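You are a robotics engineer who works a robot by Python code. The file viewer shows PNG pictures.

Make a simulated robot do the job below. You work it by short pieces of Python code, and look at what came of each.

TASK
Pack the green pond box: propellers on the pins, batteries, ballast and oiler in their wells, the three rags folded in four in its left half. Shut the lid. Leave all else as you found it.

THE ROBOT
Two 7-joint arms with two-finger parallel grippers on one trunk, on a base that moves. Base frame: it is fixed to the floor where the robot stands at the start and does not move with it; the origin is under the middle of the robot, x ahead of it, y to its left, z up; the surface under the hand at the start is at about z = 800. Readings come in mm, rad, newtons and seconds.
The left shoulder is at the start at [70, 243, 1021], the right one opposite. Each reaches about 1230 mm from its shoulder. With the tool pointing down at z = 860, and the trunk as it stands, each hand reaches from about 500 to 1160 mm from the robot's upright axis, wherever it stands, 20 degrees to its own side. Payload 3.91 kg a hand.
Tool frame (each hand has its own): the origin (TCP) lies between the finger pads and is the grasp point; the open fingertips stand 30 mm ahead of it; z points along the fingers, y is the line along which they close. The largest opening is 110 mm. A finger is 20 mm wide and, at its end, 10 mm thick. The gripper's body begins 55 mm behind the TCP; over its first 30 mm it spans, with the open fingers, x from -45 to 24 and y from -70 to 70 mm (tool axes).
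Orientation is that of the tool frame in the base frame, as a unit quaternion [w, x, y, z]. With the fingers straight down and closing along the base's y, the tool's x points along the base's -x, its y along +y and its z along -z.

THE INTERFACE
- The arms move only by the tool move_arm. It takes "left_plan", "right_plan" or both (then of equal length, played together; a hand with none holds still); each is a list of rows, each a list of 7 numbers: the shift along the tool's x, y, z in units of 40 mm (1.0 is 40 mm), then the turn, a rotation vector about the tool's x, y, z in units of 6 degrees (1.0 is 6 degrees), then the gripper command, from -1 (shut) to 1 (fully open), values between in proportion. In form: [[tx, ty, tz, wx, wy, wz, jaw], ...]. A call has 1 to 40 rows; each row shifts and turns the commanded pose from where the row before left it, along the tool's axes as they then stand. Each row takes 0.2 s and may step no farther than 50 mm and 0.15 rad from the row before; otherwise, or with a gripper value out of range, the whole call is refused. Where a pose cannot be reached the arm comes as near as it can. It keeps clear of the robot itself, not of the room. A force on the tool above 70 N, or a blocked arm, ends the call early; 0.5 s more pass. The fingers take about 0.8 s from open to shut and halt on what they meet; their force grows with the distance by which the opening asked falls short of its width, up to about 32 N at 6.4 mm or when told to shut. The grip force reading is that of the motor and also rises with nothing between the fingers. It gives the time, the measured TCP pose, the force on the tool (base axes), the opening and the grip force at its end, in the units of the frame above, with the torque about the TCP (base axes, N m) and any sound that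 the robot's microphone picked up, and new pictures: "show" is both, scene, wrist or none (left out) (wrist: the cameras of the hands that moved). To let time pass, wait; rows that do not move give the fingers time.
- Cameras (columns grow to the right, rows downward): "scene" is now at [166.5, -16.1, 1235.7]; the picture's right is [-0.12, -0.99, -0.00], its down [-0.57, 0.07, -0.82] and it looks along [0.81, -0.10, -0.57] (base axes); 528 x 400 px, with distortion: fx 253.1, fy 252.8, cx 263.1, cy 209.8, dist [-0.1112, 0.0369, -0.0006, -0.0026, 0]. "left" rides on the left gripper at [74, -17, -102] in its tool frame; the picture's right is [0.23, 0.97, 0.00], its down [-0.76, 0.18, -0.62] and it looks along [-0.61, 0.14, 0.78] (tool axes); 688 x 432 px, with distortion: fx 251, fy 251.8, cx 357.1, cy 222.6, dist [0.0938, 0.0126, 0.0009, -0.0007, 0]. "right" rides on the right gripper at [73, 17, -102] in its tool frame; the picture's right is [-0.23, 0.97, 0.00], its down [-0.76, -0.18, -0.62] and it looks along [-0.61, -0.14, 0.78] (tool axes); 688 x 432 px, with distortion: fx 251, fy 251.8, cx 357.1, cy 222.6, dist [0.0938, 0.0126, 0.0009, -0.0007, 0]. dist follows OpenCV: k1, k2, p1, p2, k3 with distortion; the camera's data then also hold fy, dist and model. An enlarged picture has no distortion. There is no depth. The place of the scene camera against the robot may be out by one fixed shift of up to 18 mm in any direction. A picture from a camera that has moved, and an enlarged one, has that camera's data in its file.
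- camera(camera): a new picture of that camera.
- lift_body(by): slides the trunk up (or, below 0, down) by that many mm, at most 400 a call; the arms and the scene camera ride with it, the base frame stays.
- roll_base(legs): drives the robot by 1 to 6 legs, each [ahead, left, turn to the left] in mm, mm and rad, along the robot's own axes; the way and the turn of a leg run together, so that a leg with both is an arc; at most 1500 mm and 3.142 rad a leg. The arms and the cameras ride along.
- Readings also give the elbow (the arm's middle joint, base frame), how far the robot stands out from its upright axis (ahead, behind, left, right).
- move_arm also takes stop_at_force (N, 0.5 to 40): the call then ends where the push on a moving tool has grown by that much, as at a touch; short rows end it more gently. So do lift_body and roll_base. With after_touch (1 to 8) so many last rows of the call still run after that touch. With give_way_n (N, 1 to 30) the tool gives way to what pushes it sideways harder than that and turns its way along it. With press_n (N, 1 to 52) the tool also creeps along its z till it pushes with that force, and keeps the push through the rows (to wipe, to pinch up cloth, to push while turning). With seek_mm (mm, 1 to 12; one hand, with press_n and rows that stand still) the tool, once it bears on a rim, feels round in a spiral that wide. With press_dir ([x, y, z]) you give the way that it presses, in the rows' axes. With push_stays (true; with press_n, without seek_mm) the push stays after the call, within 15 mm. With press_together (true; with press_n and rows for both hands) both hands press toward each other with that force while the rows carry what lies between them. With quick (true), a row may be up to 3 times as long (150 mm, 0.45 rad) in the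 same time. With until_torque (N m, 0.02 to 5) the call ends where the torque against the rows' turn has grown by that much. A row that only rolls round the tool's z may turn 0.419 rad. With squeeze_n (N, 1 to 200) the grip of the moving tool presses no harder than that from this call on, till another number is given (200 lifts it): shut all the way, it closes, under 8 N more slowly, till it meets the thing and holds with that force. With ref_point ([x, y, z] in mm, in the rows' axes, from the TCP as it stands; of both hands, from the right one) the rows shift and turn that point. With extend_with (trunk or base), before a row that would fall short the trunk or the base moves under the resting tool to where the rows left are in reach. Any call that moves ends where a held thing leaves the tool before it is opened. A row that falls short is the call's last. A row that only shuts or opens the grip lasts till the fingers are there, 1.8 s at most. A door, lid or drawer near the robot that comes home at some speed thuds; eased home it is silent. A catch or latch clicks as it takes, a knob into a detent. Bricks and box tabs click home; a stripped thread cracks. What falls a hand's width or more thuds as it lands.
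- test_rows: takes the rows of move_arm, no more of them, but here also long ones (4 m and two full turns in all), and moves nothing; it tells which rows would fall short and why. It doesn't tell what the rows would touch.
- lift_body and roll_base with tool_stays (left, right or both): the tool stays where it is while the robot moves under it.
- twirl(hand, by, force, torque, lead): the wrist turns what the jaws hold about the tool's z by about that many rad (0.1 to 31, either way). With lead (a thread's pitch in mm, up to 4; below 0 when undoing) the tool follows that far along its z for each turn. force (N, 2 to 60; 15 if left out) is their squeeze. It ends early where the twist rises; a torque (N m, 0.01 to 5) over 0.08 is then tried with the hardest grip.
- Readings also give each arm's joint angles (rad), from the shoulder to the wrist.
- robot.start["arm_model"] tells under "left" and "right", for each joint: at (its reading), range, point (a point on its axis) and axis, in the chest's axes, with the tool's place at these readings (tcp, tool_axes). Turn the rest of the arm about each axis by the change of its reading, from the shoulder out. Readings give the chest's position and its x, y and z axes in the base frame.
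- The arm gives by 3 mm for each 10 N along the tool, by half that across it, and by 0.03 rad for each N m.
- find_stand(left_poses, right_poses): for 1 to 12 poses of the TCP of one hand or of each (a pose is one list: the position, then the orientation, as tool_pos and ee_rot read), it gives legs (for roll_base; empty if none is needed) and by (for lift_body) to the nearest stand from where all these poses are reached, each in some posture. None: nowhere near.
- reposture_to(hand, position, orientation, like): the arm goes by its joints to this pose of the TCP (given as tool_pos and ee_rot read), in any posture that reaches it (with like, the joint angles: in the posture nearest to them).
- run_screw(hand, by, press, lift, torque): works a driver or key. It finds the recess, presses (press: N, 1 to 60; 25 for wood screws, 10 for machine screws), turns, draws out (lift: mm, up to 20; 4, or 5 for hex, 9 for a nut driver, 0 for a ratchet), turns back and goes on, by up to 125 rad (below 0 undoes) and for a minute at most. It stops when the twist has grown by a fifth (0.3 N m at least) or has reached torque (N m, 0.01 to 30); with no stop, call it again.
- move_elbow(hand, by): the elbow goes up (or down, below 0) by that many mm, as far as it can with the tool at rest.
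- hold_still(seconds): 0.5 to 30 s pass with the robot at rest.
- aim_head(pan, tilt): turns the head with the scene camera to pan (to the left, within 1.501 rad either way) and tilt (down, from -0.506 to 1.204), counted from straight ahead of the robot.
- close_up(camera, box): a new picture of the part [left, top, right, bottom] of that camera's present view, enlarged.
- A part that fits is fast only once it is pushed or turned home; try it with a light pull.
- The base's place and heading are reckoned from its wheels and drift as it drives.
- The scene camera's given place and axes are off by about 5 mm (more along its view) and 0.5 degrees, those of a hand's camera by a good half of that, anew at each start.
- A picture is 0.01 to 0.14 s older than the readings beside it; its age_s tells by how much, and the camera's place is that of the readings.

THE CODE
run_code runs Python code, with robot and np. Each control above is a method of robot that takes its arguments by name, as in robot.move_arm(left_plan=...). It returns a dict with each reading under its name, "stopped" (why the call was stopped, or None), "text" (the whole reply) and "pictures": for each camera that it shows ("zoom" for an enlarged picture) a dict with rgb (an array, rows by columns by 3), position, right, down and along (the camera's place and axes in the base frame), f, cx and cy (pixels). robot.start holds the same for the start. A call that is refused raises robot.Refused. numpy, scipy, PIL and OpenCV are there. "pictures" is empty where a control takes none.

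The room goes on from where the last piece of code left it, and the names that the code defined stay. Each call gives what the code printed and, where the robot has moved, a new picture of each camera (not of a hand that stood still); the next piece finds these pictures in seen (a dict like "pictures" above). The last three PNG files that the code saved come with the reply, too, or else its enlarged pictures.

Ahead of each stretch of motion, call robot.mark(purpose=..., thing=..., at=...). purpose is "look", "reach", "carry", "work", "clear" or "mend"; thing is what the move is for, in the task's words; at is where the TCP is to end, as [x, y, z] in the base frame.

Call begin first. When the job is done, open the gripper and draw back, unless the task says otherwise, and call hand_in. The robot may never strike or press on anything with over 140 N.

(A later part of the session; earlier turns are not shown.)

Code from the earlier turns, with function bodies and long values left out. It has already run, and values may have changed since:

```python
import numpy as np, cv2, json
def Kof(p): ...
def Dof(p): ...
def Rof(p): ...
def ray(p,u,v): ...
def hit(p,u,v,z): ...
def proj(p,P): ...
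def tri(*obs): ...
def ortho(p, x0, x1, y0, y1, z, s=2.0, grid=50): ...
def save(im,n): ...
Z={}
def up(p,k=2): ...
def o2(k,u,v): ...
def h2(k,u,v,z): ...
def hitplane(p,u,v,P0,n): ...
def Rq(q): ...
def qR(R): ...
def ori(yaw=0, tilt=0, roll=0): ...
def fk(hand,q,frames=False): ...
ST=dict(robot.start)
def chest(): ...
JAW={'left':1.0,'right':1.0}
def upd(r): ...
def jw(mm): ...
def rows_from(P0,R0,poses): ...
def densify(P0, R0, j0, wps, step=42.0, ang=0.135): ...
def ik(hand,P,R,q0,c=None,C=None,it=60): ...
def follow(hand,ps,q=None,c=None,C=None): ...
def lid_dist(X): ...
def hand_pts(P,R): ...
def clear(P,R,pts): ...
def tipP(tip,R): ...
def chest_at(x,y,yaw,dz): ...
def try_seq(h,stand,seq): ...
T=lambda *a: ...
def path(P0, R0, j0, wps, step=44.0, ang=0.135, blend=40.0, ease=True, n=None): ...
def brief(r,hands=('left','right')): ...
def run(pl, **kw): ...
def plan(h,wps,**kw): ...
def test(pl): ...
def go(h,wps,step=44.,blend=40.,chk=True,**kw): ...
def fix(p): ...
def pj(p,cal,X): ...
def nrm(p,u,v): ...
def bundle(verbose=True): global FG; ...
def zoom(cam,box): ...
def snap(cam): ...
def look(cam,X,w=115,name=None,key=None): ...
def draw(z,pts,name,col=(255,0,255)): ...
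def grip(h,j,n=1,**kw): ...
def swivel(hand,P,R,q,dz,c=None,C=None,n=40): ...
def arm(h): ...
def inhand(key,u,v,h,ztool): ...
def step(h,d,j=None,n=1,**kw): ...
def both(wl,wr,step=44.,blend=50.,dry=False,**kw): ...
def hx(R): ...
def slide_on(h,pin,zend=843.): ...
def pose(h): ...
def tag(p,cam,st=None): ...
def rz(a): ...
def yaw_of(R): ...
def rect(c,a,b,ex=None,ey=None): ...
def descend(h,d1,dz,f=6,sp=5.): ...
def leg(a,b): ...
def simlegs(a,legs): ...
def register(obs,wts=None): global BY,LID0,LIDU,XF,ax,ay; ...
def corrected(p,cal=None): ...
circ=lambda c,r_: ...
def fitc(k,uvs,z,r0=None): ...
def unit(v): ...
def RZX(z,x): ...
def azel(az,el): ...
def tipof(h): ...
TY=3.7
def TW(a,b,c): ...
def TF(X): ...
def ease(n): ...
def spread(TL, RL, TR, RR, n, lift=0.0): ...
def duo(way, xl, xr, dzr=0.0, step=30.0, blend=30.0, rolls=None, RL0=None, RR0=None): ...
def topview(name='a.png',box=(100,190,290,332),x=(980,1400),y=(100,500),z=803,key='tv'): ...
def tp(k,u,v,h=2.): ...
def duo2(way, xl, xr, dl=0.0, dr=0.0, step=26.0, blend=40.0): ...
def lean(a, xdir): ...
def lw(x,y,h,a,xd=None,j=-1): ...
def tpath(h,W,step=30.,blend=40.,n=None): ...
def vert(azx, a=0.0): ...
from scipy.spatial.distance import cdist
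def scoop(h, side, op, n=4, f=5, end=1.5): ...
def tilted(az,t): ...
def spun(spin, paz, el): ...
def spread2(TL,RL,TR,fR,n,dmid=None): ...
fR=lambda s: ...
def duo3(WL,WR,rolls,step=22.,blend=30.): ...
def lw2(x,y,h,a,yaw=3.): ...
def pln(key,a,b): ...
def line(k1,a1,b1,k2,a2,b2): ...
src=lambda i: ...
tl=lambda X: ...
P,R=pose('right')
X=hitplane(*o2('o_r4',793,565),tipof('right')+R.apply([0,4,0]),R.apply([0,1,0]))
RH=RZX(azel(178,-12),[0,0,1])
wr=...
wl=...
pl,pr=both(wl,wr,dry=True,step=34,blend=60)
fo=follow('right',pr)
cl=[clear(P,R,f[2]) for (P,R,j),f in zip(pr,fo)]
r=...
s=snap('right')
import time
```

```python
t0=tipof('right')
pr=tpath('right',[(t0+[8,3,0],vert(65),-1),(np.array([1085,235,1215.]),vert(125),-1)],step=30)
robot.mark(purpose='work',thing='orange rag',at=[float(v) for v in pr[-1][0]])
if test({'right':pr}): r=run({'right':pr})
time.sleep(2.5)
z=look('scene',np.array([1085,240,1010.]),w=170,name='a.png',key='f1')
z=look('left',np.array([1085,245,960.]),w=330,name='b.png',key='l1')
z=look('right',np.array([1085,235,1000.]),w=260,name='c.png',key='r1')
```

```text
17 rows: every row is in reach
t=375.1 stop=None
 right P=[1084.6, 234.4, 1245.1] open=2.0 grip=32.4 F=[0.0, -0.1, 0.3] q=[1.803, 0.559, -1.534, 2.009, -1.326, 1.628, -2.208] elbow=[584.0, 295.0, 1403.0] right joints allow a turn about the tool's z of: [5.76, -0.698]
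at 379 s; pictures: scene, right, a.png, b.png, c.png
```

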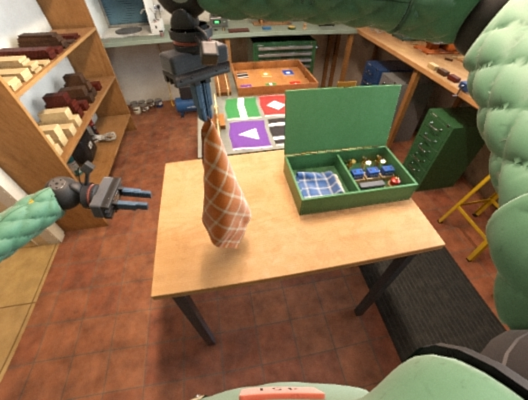

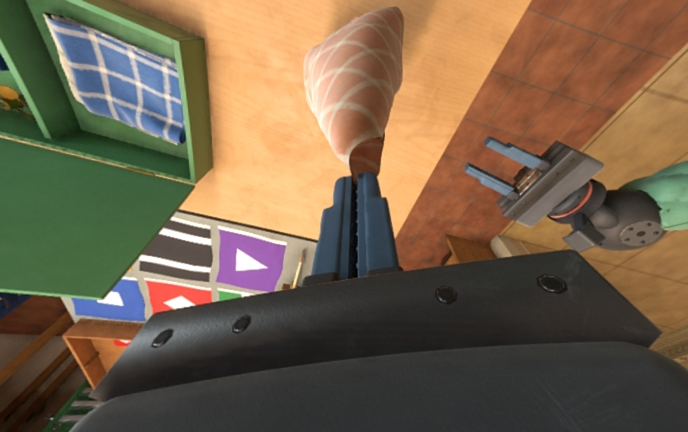

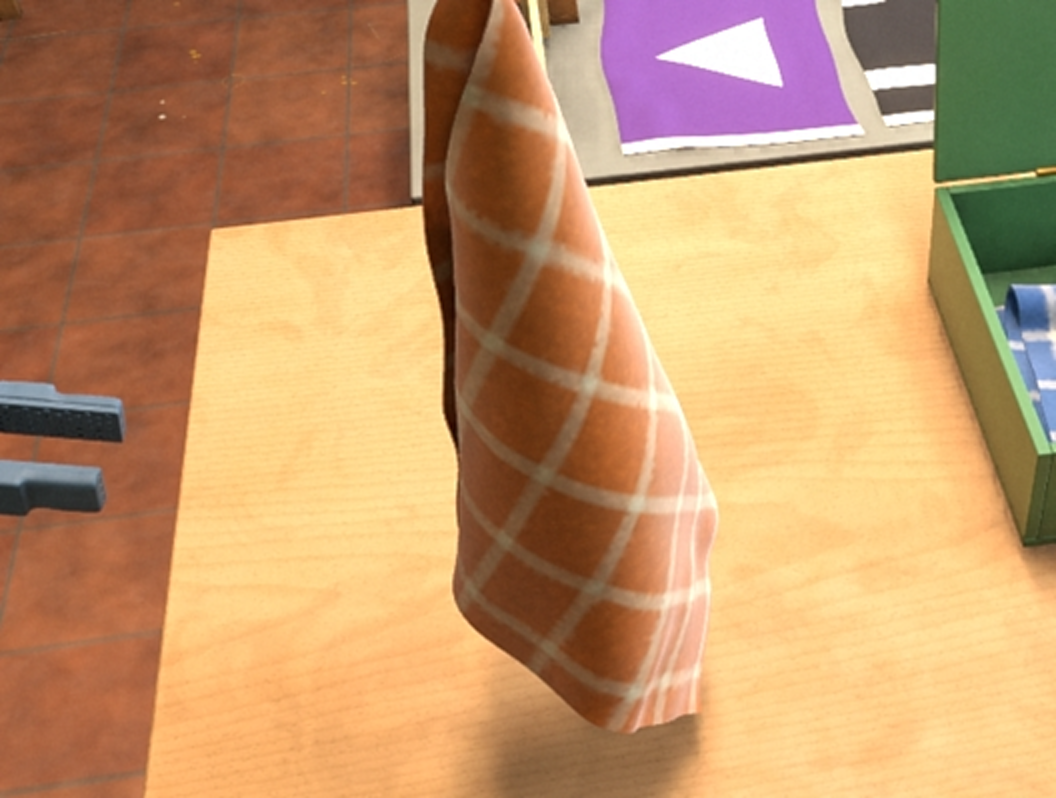

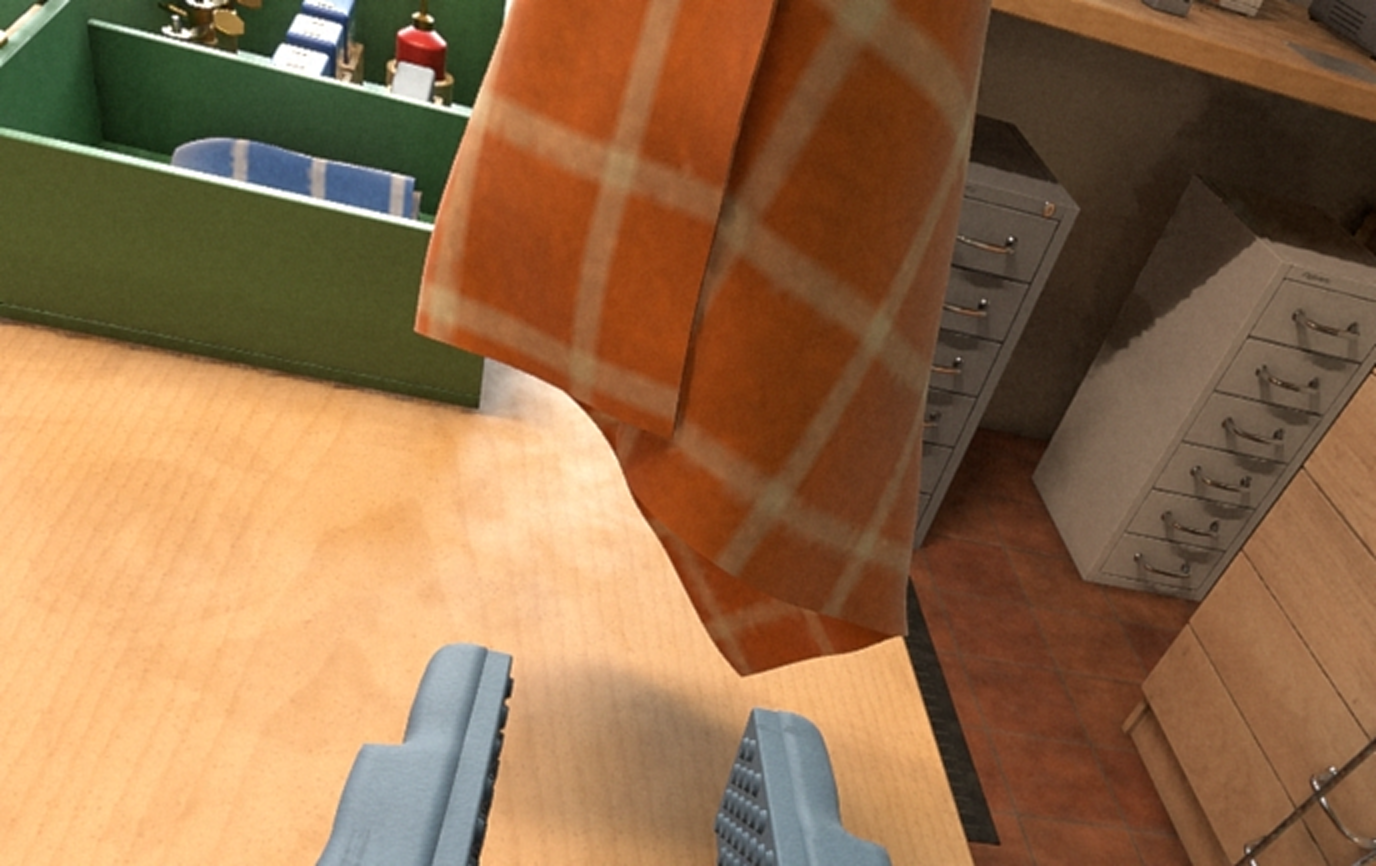

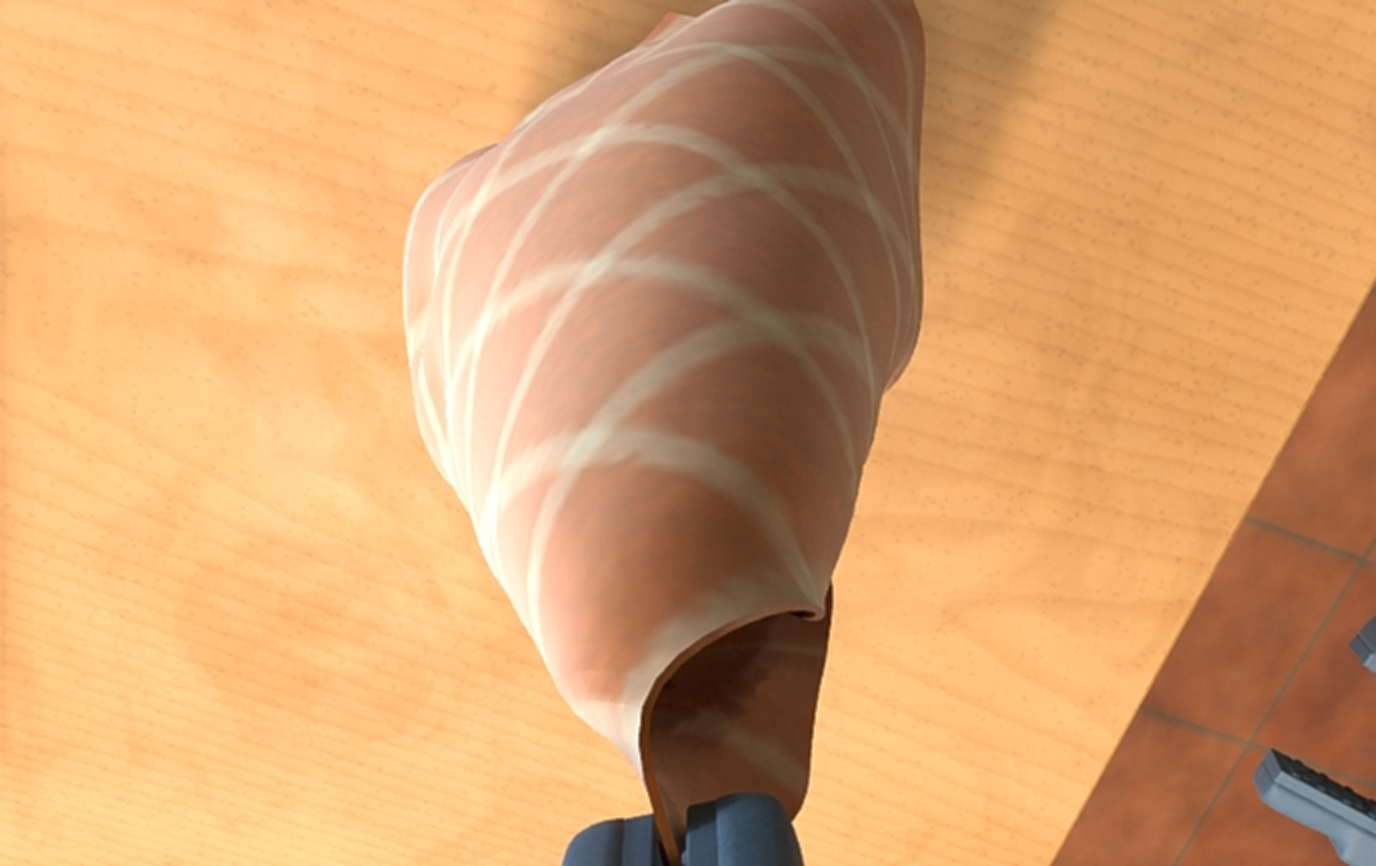

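```python
tR=tipof('right');print(tR)
def onsph(key,u,v,C,r):
    o,d=ray(*o2(key,u,v));b=(C-o)@d;q=r*r-(np.linalg.norm(C-o)**2-b*b)
    return [np.round(o+d*(b+s*np.sqrt(max(q,0))),1) for s in(-1,1)]
for r_ in(258,263,268): print('O1',r_,onsph('l1',672,435,tR,r_))
print('c1',onsph('l1',585,378,tR,257),'c2',onsph('l1',440,318,tR,266))
z=look('scene',np.array([1105,235,1090.]),w=100,name='a.png',key='f2')
z=look('scene',np.array([1105,245,980.]),w=60,name='b.png',key='f3')
z=look('left',np.array([1115,245,965.]),w=130,name='c.png',key='l2')
```

```text
[1084.7  234.9 1215.1]
O1 258 [array([1251. ,  224.3, 1018.1]), array([1139.9,  238.4,  963.1])]
O1 263 [array([1267.2,  222.3, 1026.2]), array([1123.6,  240.5,  955.1])]
O1 268 [array([1280.6,  220.6, 1032.8]), array([1110.2,  242.1,  948.4])]
c1 [array([1256.5,  211.5, 1025.4]), array([1116.4,  216.7,  960.7])] c2 [array([1279.9,  195.9, 1038.7]), array([1090.4,  177.8,  955.3])]
at 379 s; pictures: a.png, b.png, c.png
```

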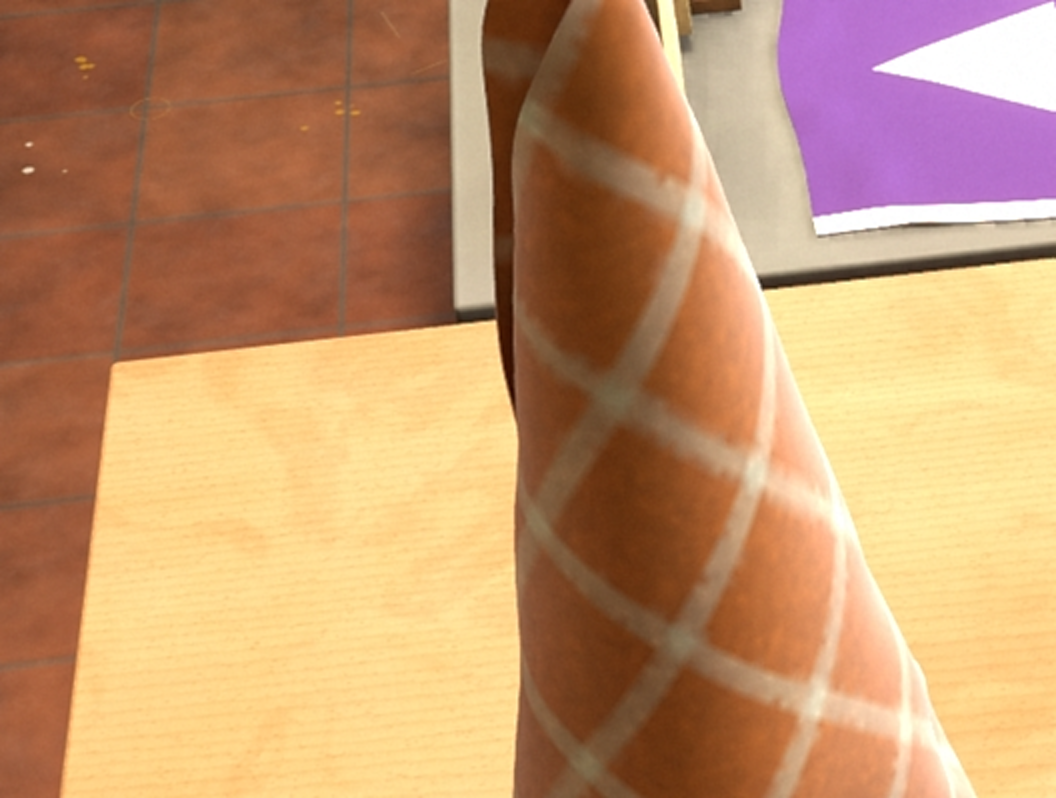

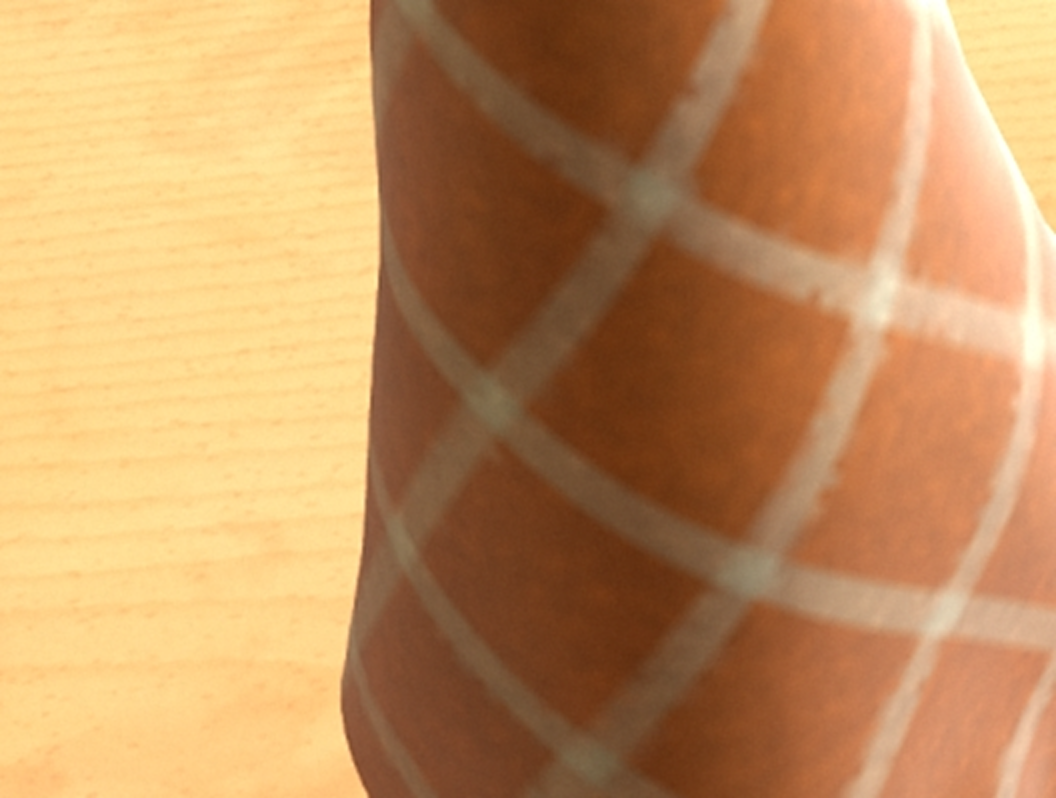

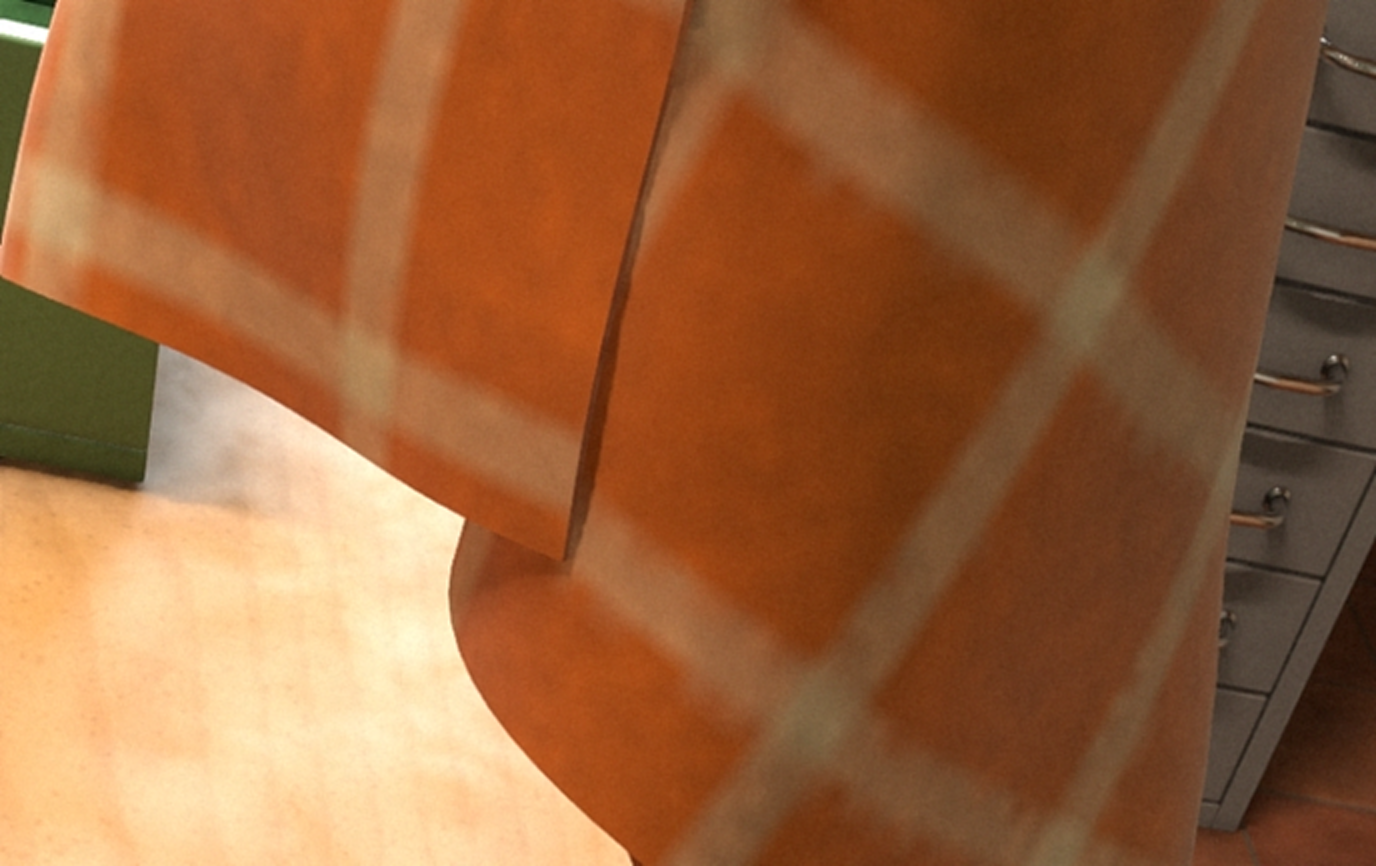

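```python
print(np.round([j['range'] for j in robot.start['arm_model']['left']['joints']],2) if 'joints' in robot.start['arm_model']['left'] else robot.start['arm_model']['left'].keys())
for yy in(225,150):
  for az in(215,235,255):
    for el in(-10,-25):
        R=RZX(azel(az,el),[0,0,1]);tip=np.array([1115,yy,968.]);zd=R.apply([0,0,1])
        ps=tpath('left',[(tip-zd*50,R,jw(40)),(tip,R,jw(40))],step=40)
        f=follow('left',ps);print(yy,az,el,np.round(f[-3][0],2),round(max(x[1] for x in f),2),np.round(f[-3][2][3]))
print(ST['chest position'])
```

```text
dict_keys(['at', 'range', 'point', 'axis', 'slides', 'tcp', 'tool_axes'])
225 215 -10 [ 1.3  1.1 -1.9  2.2 -1.  -0.3 -1. ] 0.0 [1762.  572. 1190.]
225 215 -25 [ 0.8  1.  -1.1  2.3 -2.3  0.5  0.2] 0.0 [1747.  626. 1072.]
225 235 -10 [ 1.4  1.  -2.   2.3 -0.7 -0.8 -1.3] 0.0 [1737.  525. 1199.]
225 235 -25 [ 0.5  0.8 -0.9  2.4 -2.8  0.8  0.6] 0.0 [1689.  662.  959.]
225 255 -10 [ 1.2  0.8 -2.   2.4 -0.5 -1.3 -1.4] 0.0 [1682.  472. 1147.]
225 255 -25 [-0.2 -0.4 -0.1  2.4 -2.9  1.3 -0.5] 0.27 [1068.  847.  797.]
150 215 -10 [ 1.3  1.  -1.8  2.1 -1.1 -0.2 -0.8] 0.0 [1743.  543. 1180.]
150 215 -25 [ 0.9  0.9 -1.2  2.1 -2.1  0.5  0.1] 0.0 [1730.  580. 1084.]
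150 235 -10 [ 1.4  0.9 -2.   2.2 -0.6 -0.7 -1.2] 0.0 [1717.  492. 1220.]
150 235 -25 [ 0.6  0.8 -0.9  2.2 -2.7  0.8  0.6] 0.0 [1679.  613.  975.]
150 255 -10 [ 1.4  0.8 -2.   2.3 -0.4 -1.2 -1.3] 0.0 [1667.  444. 1182.]
150 255 -25 [ 0.1  0.1 -0.4  2.3 -2.9  1.2  0.1] 0.3 [1360.  738.  759.]
[1039.8, 857.9, 1291.1]
at 379 s; pictures: none, as the robot has not moved
```

```python
print(np.round(robot.start['arm_model']['left']['range'],2))
RH=RZX(azel(236,-10),[0,0,1]);zd=RH.apply([0,0,1]);yd=RH.apply([0,1,0])
O1=np.array([1115,241.5,951.]);pre=O1+[0,0,15]-zd*58-yd*14
pl=tpath('left',[(np.array([1215,270,980.]),RZX(azel(208,-9),[0,0,1]),jw(36)),(pre,RH,jw(40))],step=30,blend=50)
f=follow('left',pl);print(np.round([x[0] for x in f],2),pre)
ok=test({'left':pl})
if ok:
    robot.mark(purpose='reach',thing='orange rag',at=[float(v) for v in tipP(O1+[0,0,15]+zd*20,RH)])
    r=run({'left':pl})
    z=look('left',O1+[0,0,10],w=260,name='a.png',key='l3')
    z=look('scene',np.array([1115,250,970.]),w=110,name='b.png',key='f3')
```

```text
[[-1.1  3. ]
 [-0.4  2.6]
 [-2.6  2.6]
 [ 0.   2.5]
 [-2.9  2.9]
 [-2.   2. ]
 [-3.   3. ]]
[[ 0.6  1.  -0.8  1.9 -0.7  0.9 -1.4]
 [ 0.6  1.1 -0.8  2.  -0.8  0.8 -1.4]
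 [ 0.5  1.1 -0.9  2.1 -0.8  0.6 -1.3]
 [ 0.5  1.1 -0.9  2.1 -0.9  0.3 -1.3]
 [ 0.6  1.1 -1.1  2.2 -1.   0.1 -1.1]
 [ 1.1  1.2 -1.6  2.3 -0.9 -0.2 -1.1]
 [ 1.1  1.1 -1.8  2.3 -0.8 -0.5 -1.3]
 [ 1.2  1.1 -1.8  2.4 -0.6 -0.7 -1.4]
 [ 1.1  1.  -1.8  2.4 -0.6 -0.8 -1.4]] [1158.5  281.   976.1]
9 rows: every row is in reach
t=382.5 stop=None
 left P=[1173.4, 306.9, 981.4] open=40.6 grip=0.0 F=[1.2, 0.1, 0.0] q=[1.042, 1.03, -1.724, 2.41, -0.586, -0.778, -1.487] elbow=[1748.0, 592.0, 1131.0] left joints allow a turn about the tool's z of: [2.094, -6.283]
at 383 s; pictures: scene, left, a.png, b.png
```

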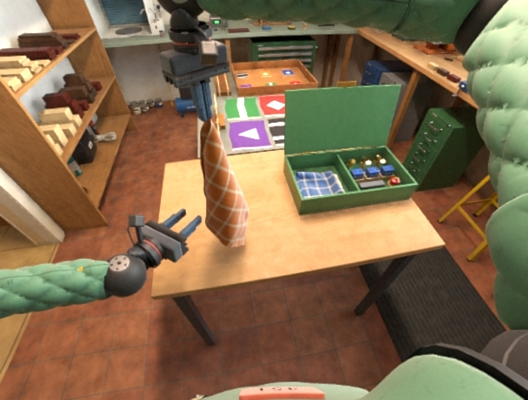

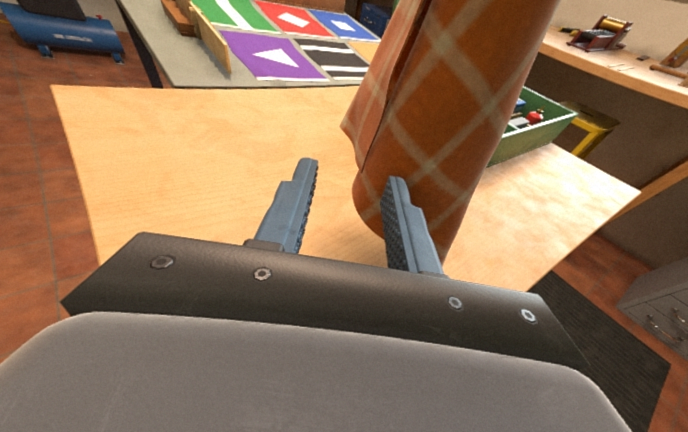

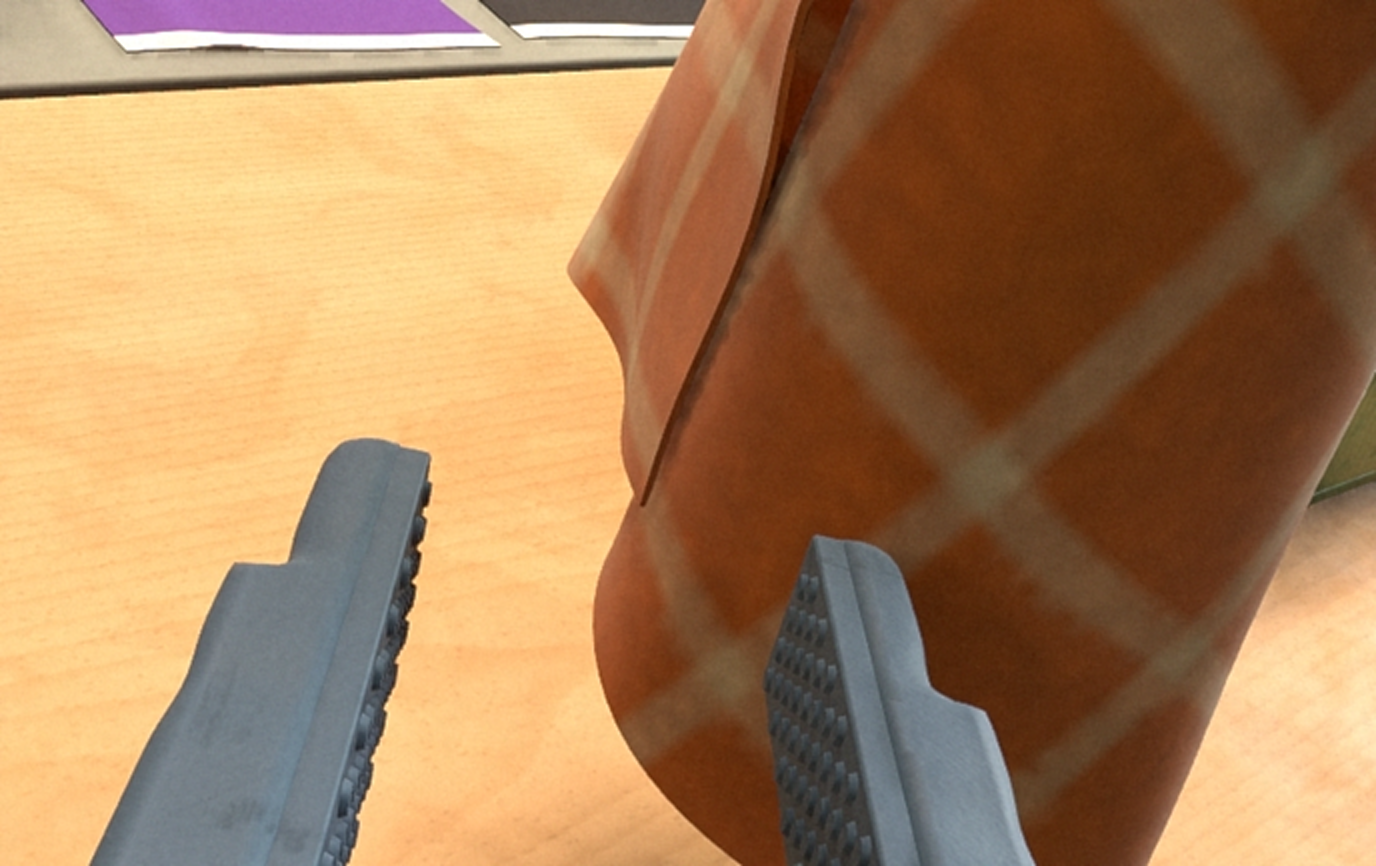

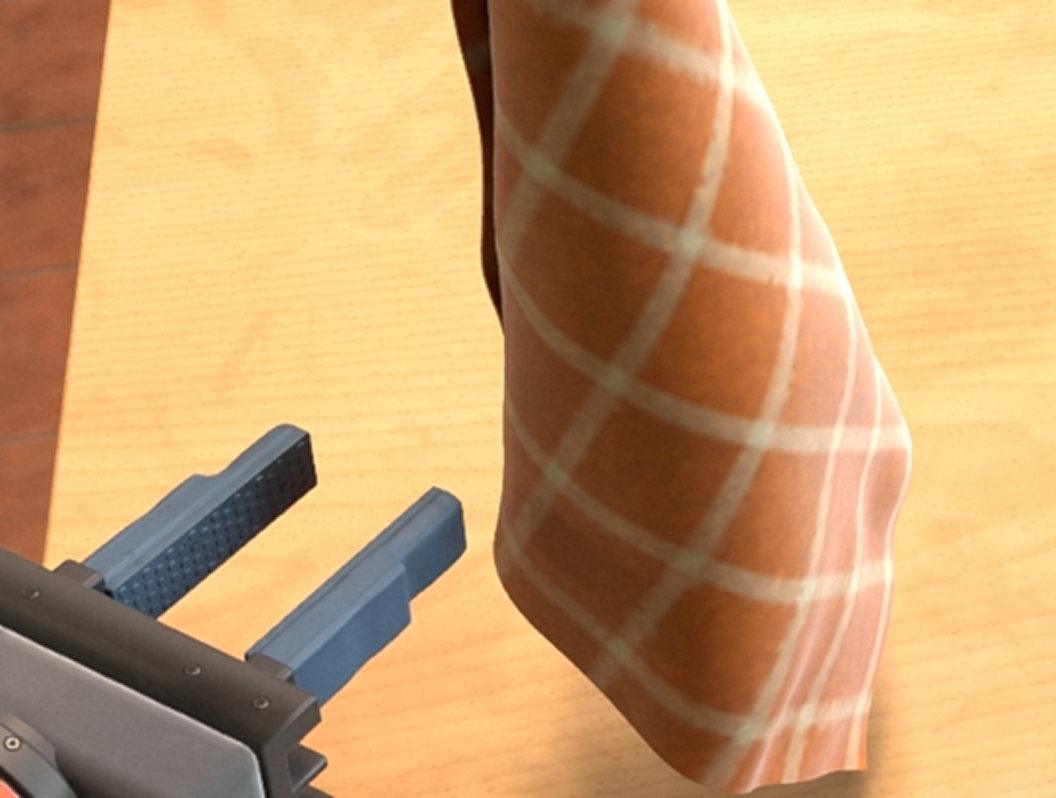

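```python
tlL=lambda X:np.round(pose('left')[1].inv().apply(X-tipof('left')),1)
X,e=T(('l2',565,560),('l3',643,505));print(X,e,tlL(X),np.linalg.norm(X-tR))
X,e=T(('l2',372,385),('l3',628,400));print('c1',X,e,tlL(X))
X,e=T(('l2',1090,295),('l3',988,478));print('body x',X,e,tlL(X))
X,e=T(('l2',820,715),('l3',730,680));print('body low',X,e,tlL(X))
X,e=T(('l2',735,45),('l3',800,205));print('body up',X,e,tlL(X))
z=zoom('left',[310,0,480,190]);Z['l4']=z;save(up(z),'a.png')
time.sleep(0.4)
z=zoom('left',[310,0,480,190]);Z['l5']=z;save(up(z),'b.png')
z=look('scene',np.array([1105,240,1050.]),w=130,name='c.png',key='f3')
```

```text
[1115.5  237.1  945.5] [2.6, 2.6] [-19.9   9.5  63.9] 271.39281930003335
c1 [1105.7  215.2  951.6] [5.2, 5.2] [-9.8  5.4 86. ]
body x [1101.1  283.6  980.4] [0.1, 0.1] [ 9.  47.5 27.6]
body low [1116.1  268.3  935.6] [2.1, 2.1] [-34.3  26.4  39.7]
body up [1107.5  241.4  995.6] [0.8, 0.8] [29.6 18.7 56. ]
at 383 s; pictures: a.png, b.png, c.png
```

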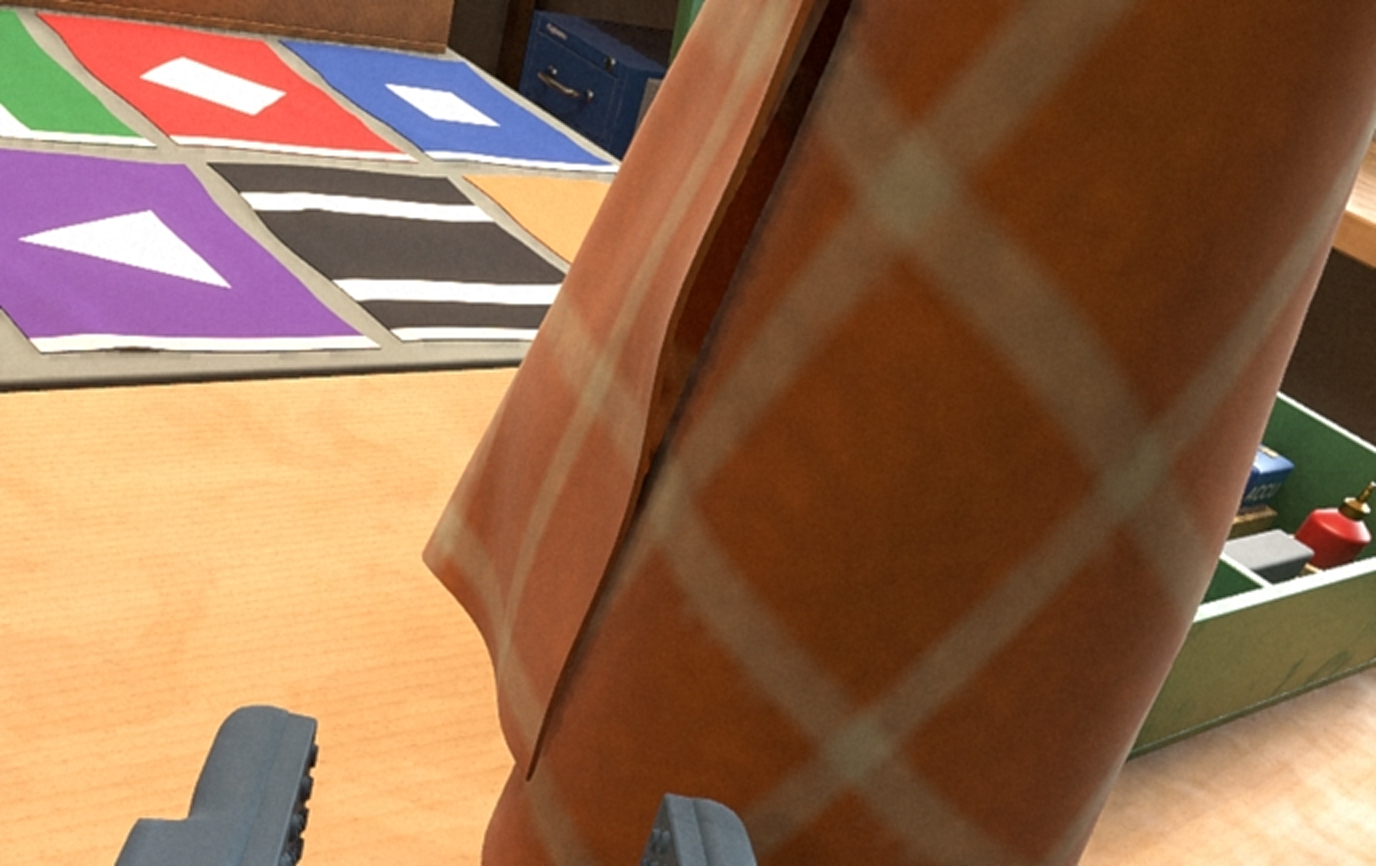

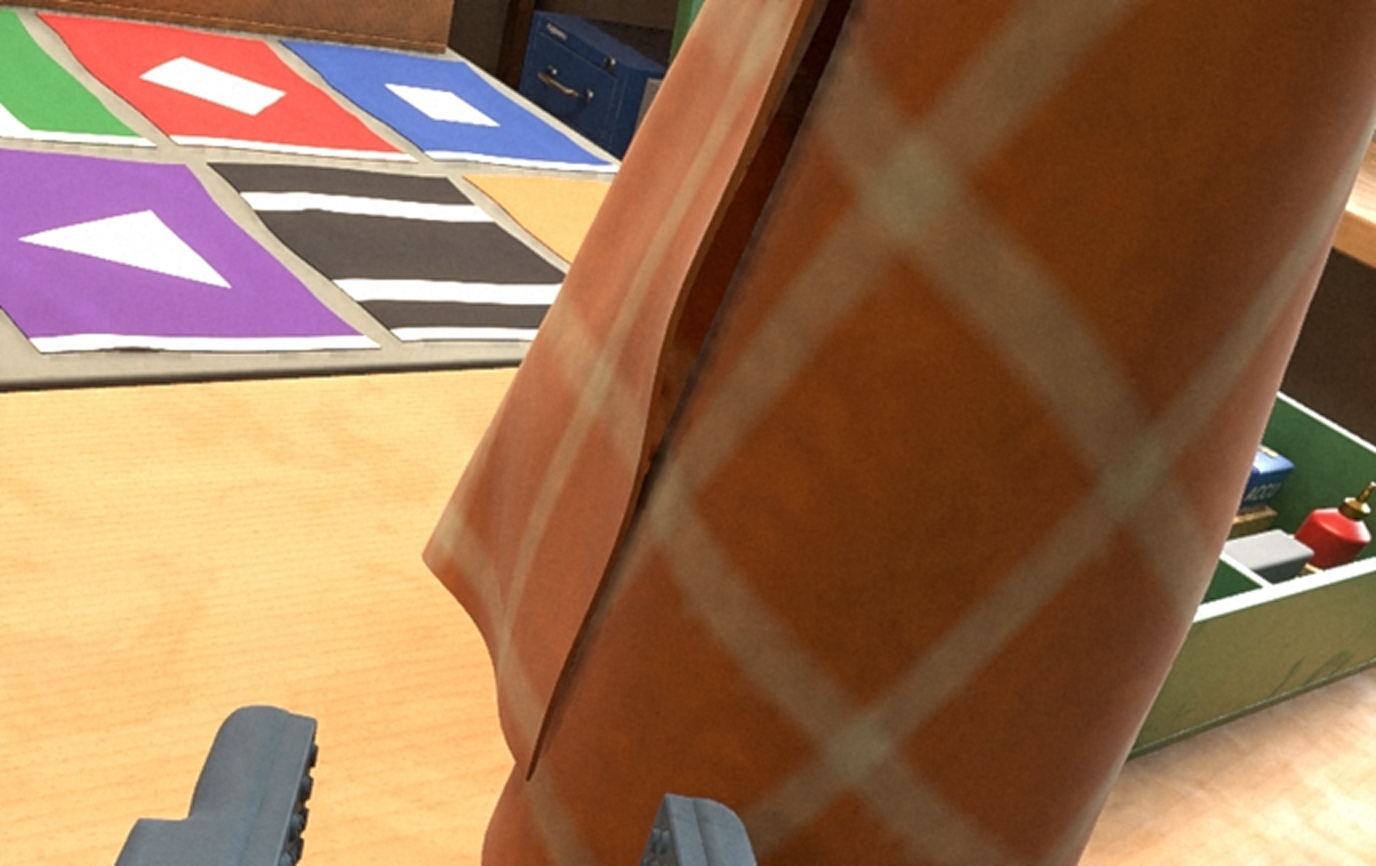

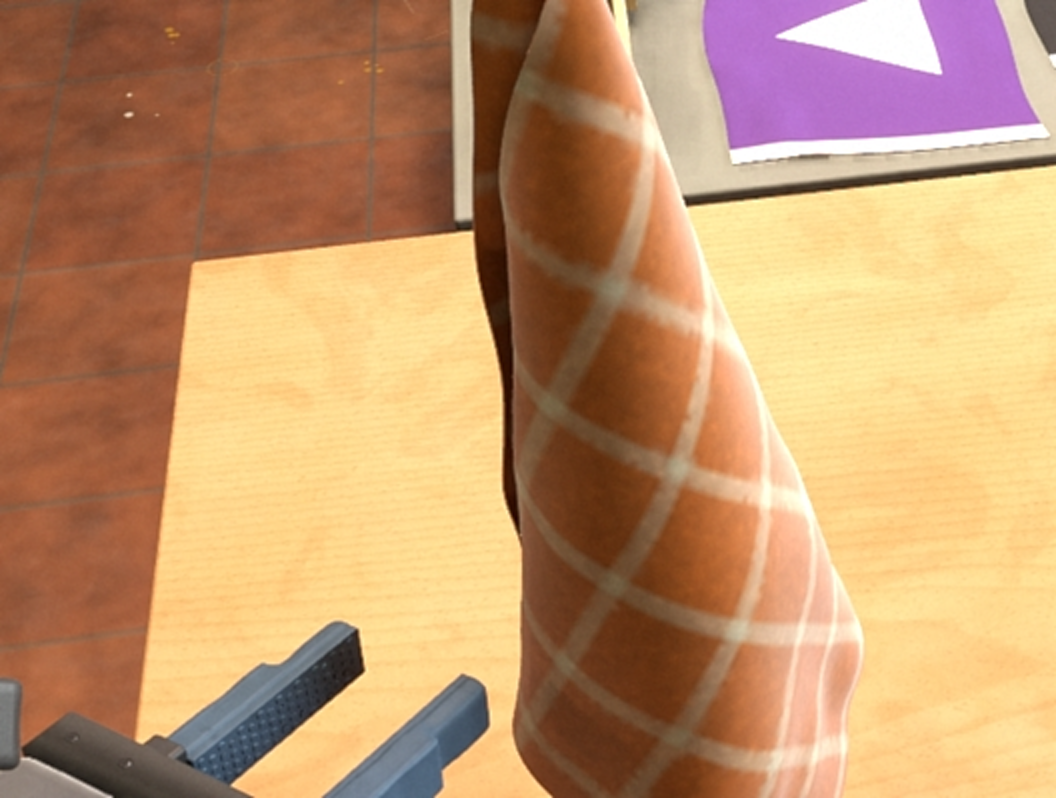

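```python
P,R=pose('left')
robot.mark(purpose='reach',thing='orange rag',at=[float(v) for v in P+R.apply([-5,12,84])])
ps=[(P+R.apply(d),R,jw(40)) for d in([-1,1,12],[-3,3,30],[-4,7,44],[-5,12,52],[-5,16,57])]
r=run({'left':ps})
time.sleep(1.0)
z=zoom('left',[290,50,460,250]);Z['l4']=z;save(up(z),'a.png')
z=look('scene',np.array([1105,245,975.]),w=100,name='c.png',key='f3')
```

```text
t=384.7 stop=None
 left P=[1130.1, 270.2, 966.3] open=40.6 grip=0.0 F=[0.9, -0.1, -0.1] q=[1.045, 0.906, -1.709, 2.323, -0.543, -0.808, -1.51] elbow=[1711.0, 542.0, 1106.0] left joints allow a turn about the tool's z of: [2.094, -5.934]
at 386 s; pictures: scene, left, a.png, c.png
```

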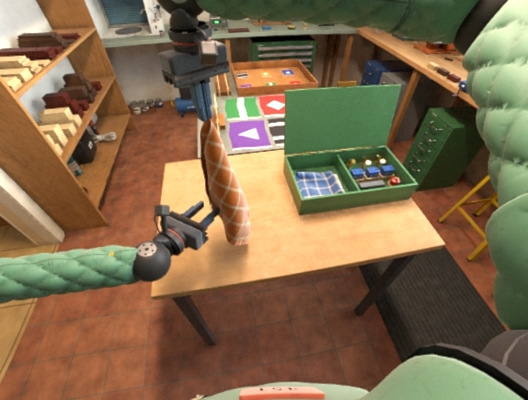

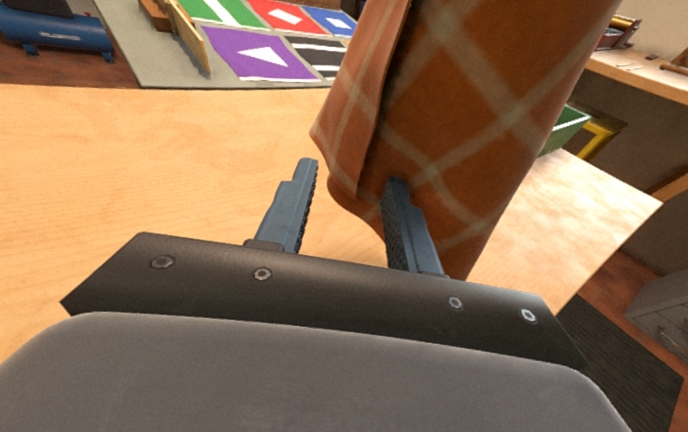

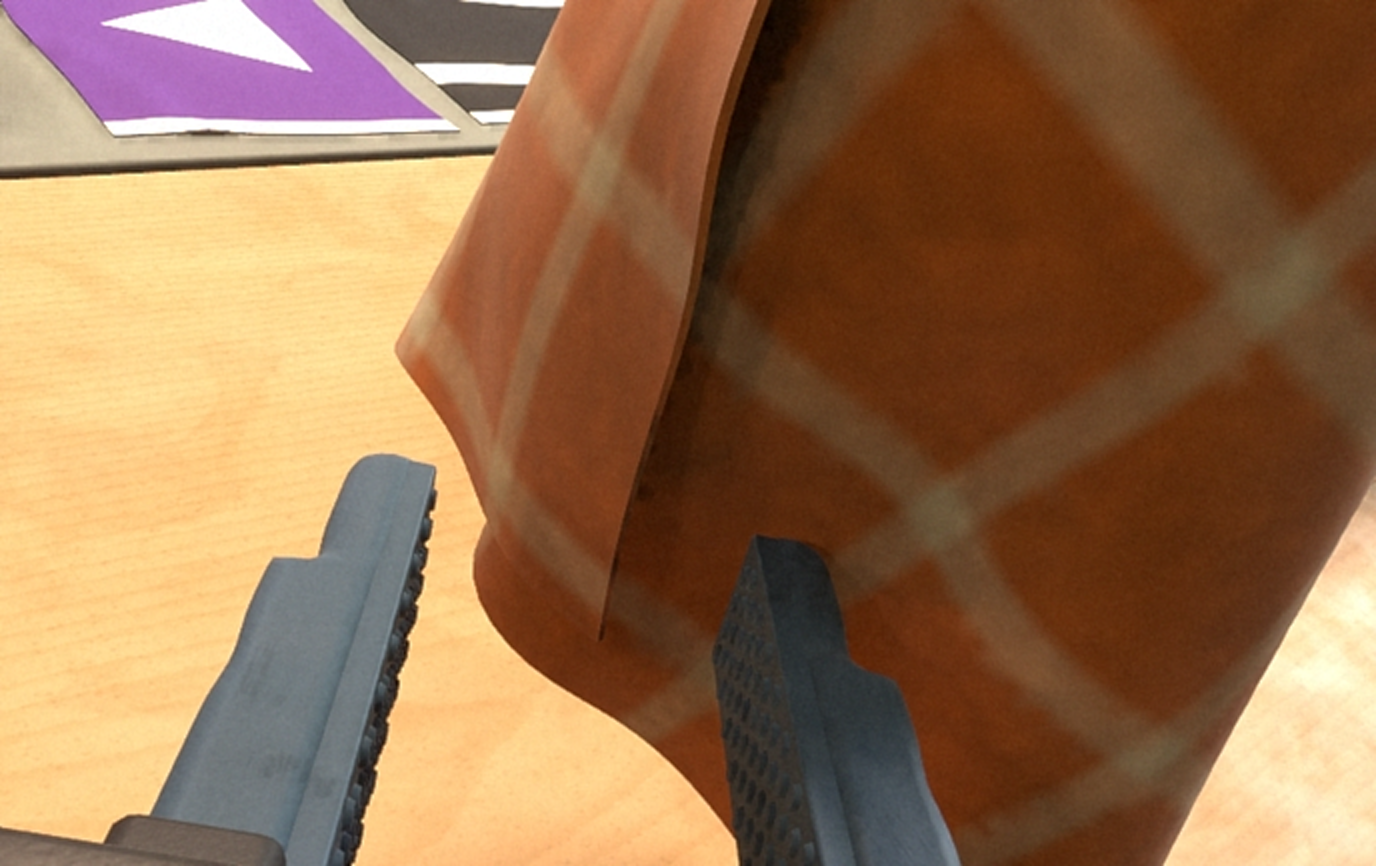

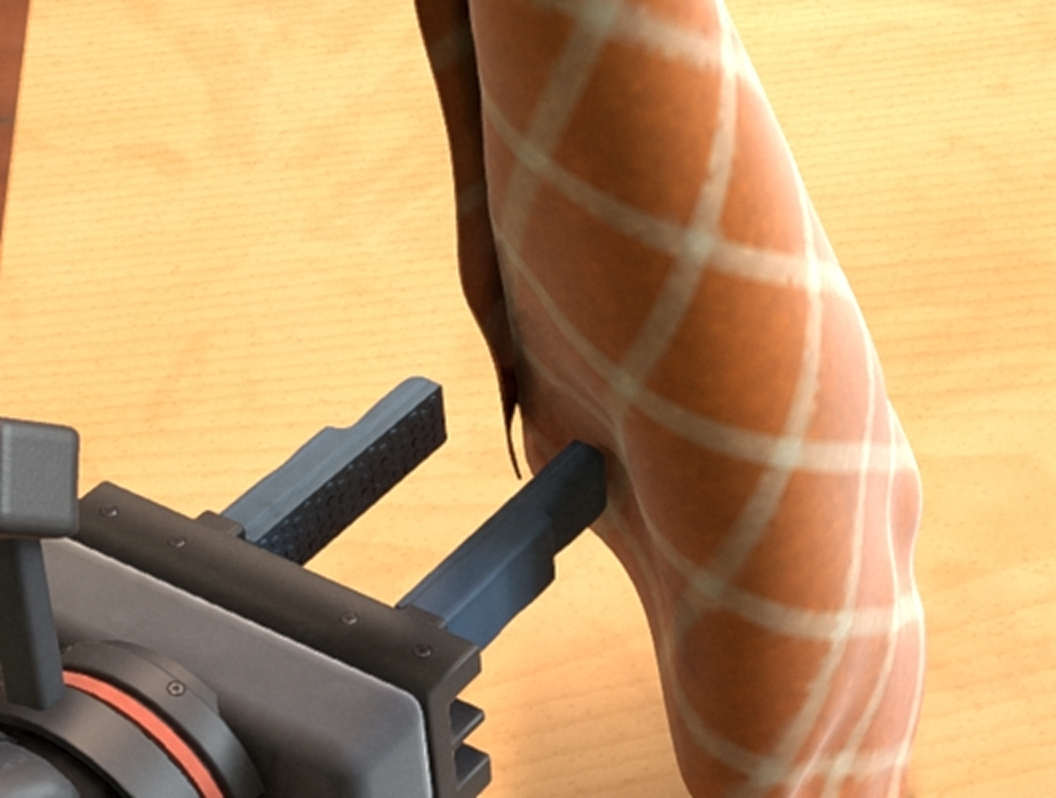

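```python
X,e=T(('l4',601,638),('f3',520,478));print(X,e,tlL(X),np.linalg.norm(X-tR))
X,e=T(('l4',690,290),('f3',466,290));print(X,e,tlL(X))
X,e=T(('l4',757,535),('f3',578,440));print('finger corner',X,e,tlL(X))
X,e=T(('l4',940,515),('f3',622,385));print('body',X,e,tlL(X))
```

```text
[1112.5  250.6  952. ] [0.2, 0.2] [-9.8  4.2 -3.1] 265.0065311659096
[1115.2  244.7 1007.8] [6.4, 6.4] [45.8 -1.2 -9.5]
finger corner [1094.7  254.8  969.7] [0.3, 0.3] [ 8.7 21.3  0.1]
body [1080.7  264.   987.3] [7.5, 7.5] [26.  38.1 -2.7]
at 386 s; pictures: none, as the robot has not moved
```

```python
P,R=pose('left')
robot.mark(purpose='reach',thing='orange rag',at=[float(v) for v in P+R.apply([0,2,21])])
ps=[(P+R.apply([0,0,8]),R,jw(38)),(P+R.apply([0,1,16]),R,jw(35)),(P+R.apply([0,2,21]),R,jw(32))]
r=run({'left':ps})
time.sleep(0.6)
z=zoom('left',[290,80,460,280]);Z['l4']=z;save(up(z),'a.png')
z=look('scene',np.array([1105,245,965.]),w=70,name='c.png',key='f3')
```

```text
t=386.9 stop=None
 left P=[1116.4, 254.5, 962.6] open=31.6 grip=0.1 F=[1.1, 0.2, -0.1] q=[1.068, 0.866, -1.721, 2.288, -0.527, -0.815, -1.506] elbow=[1697.0, 523.0, 1105.0] left joints allow a turn about the tool's z of: [2.094, -5.585]
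at 389 s; pictures: scene, left, a.png, c.png
```

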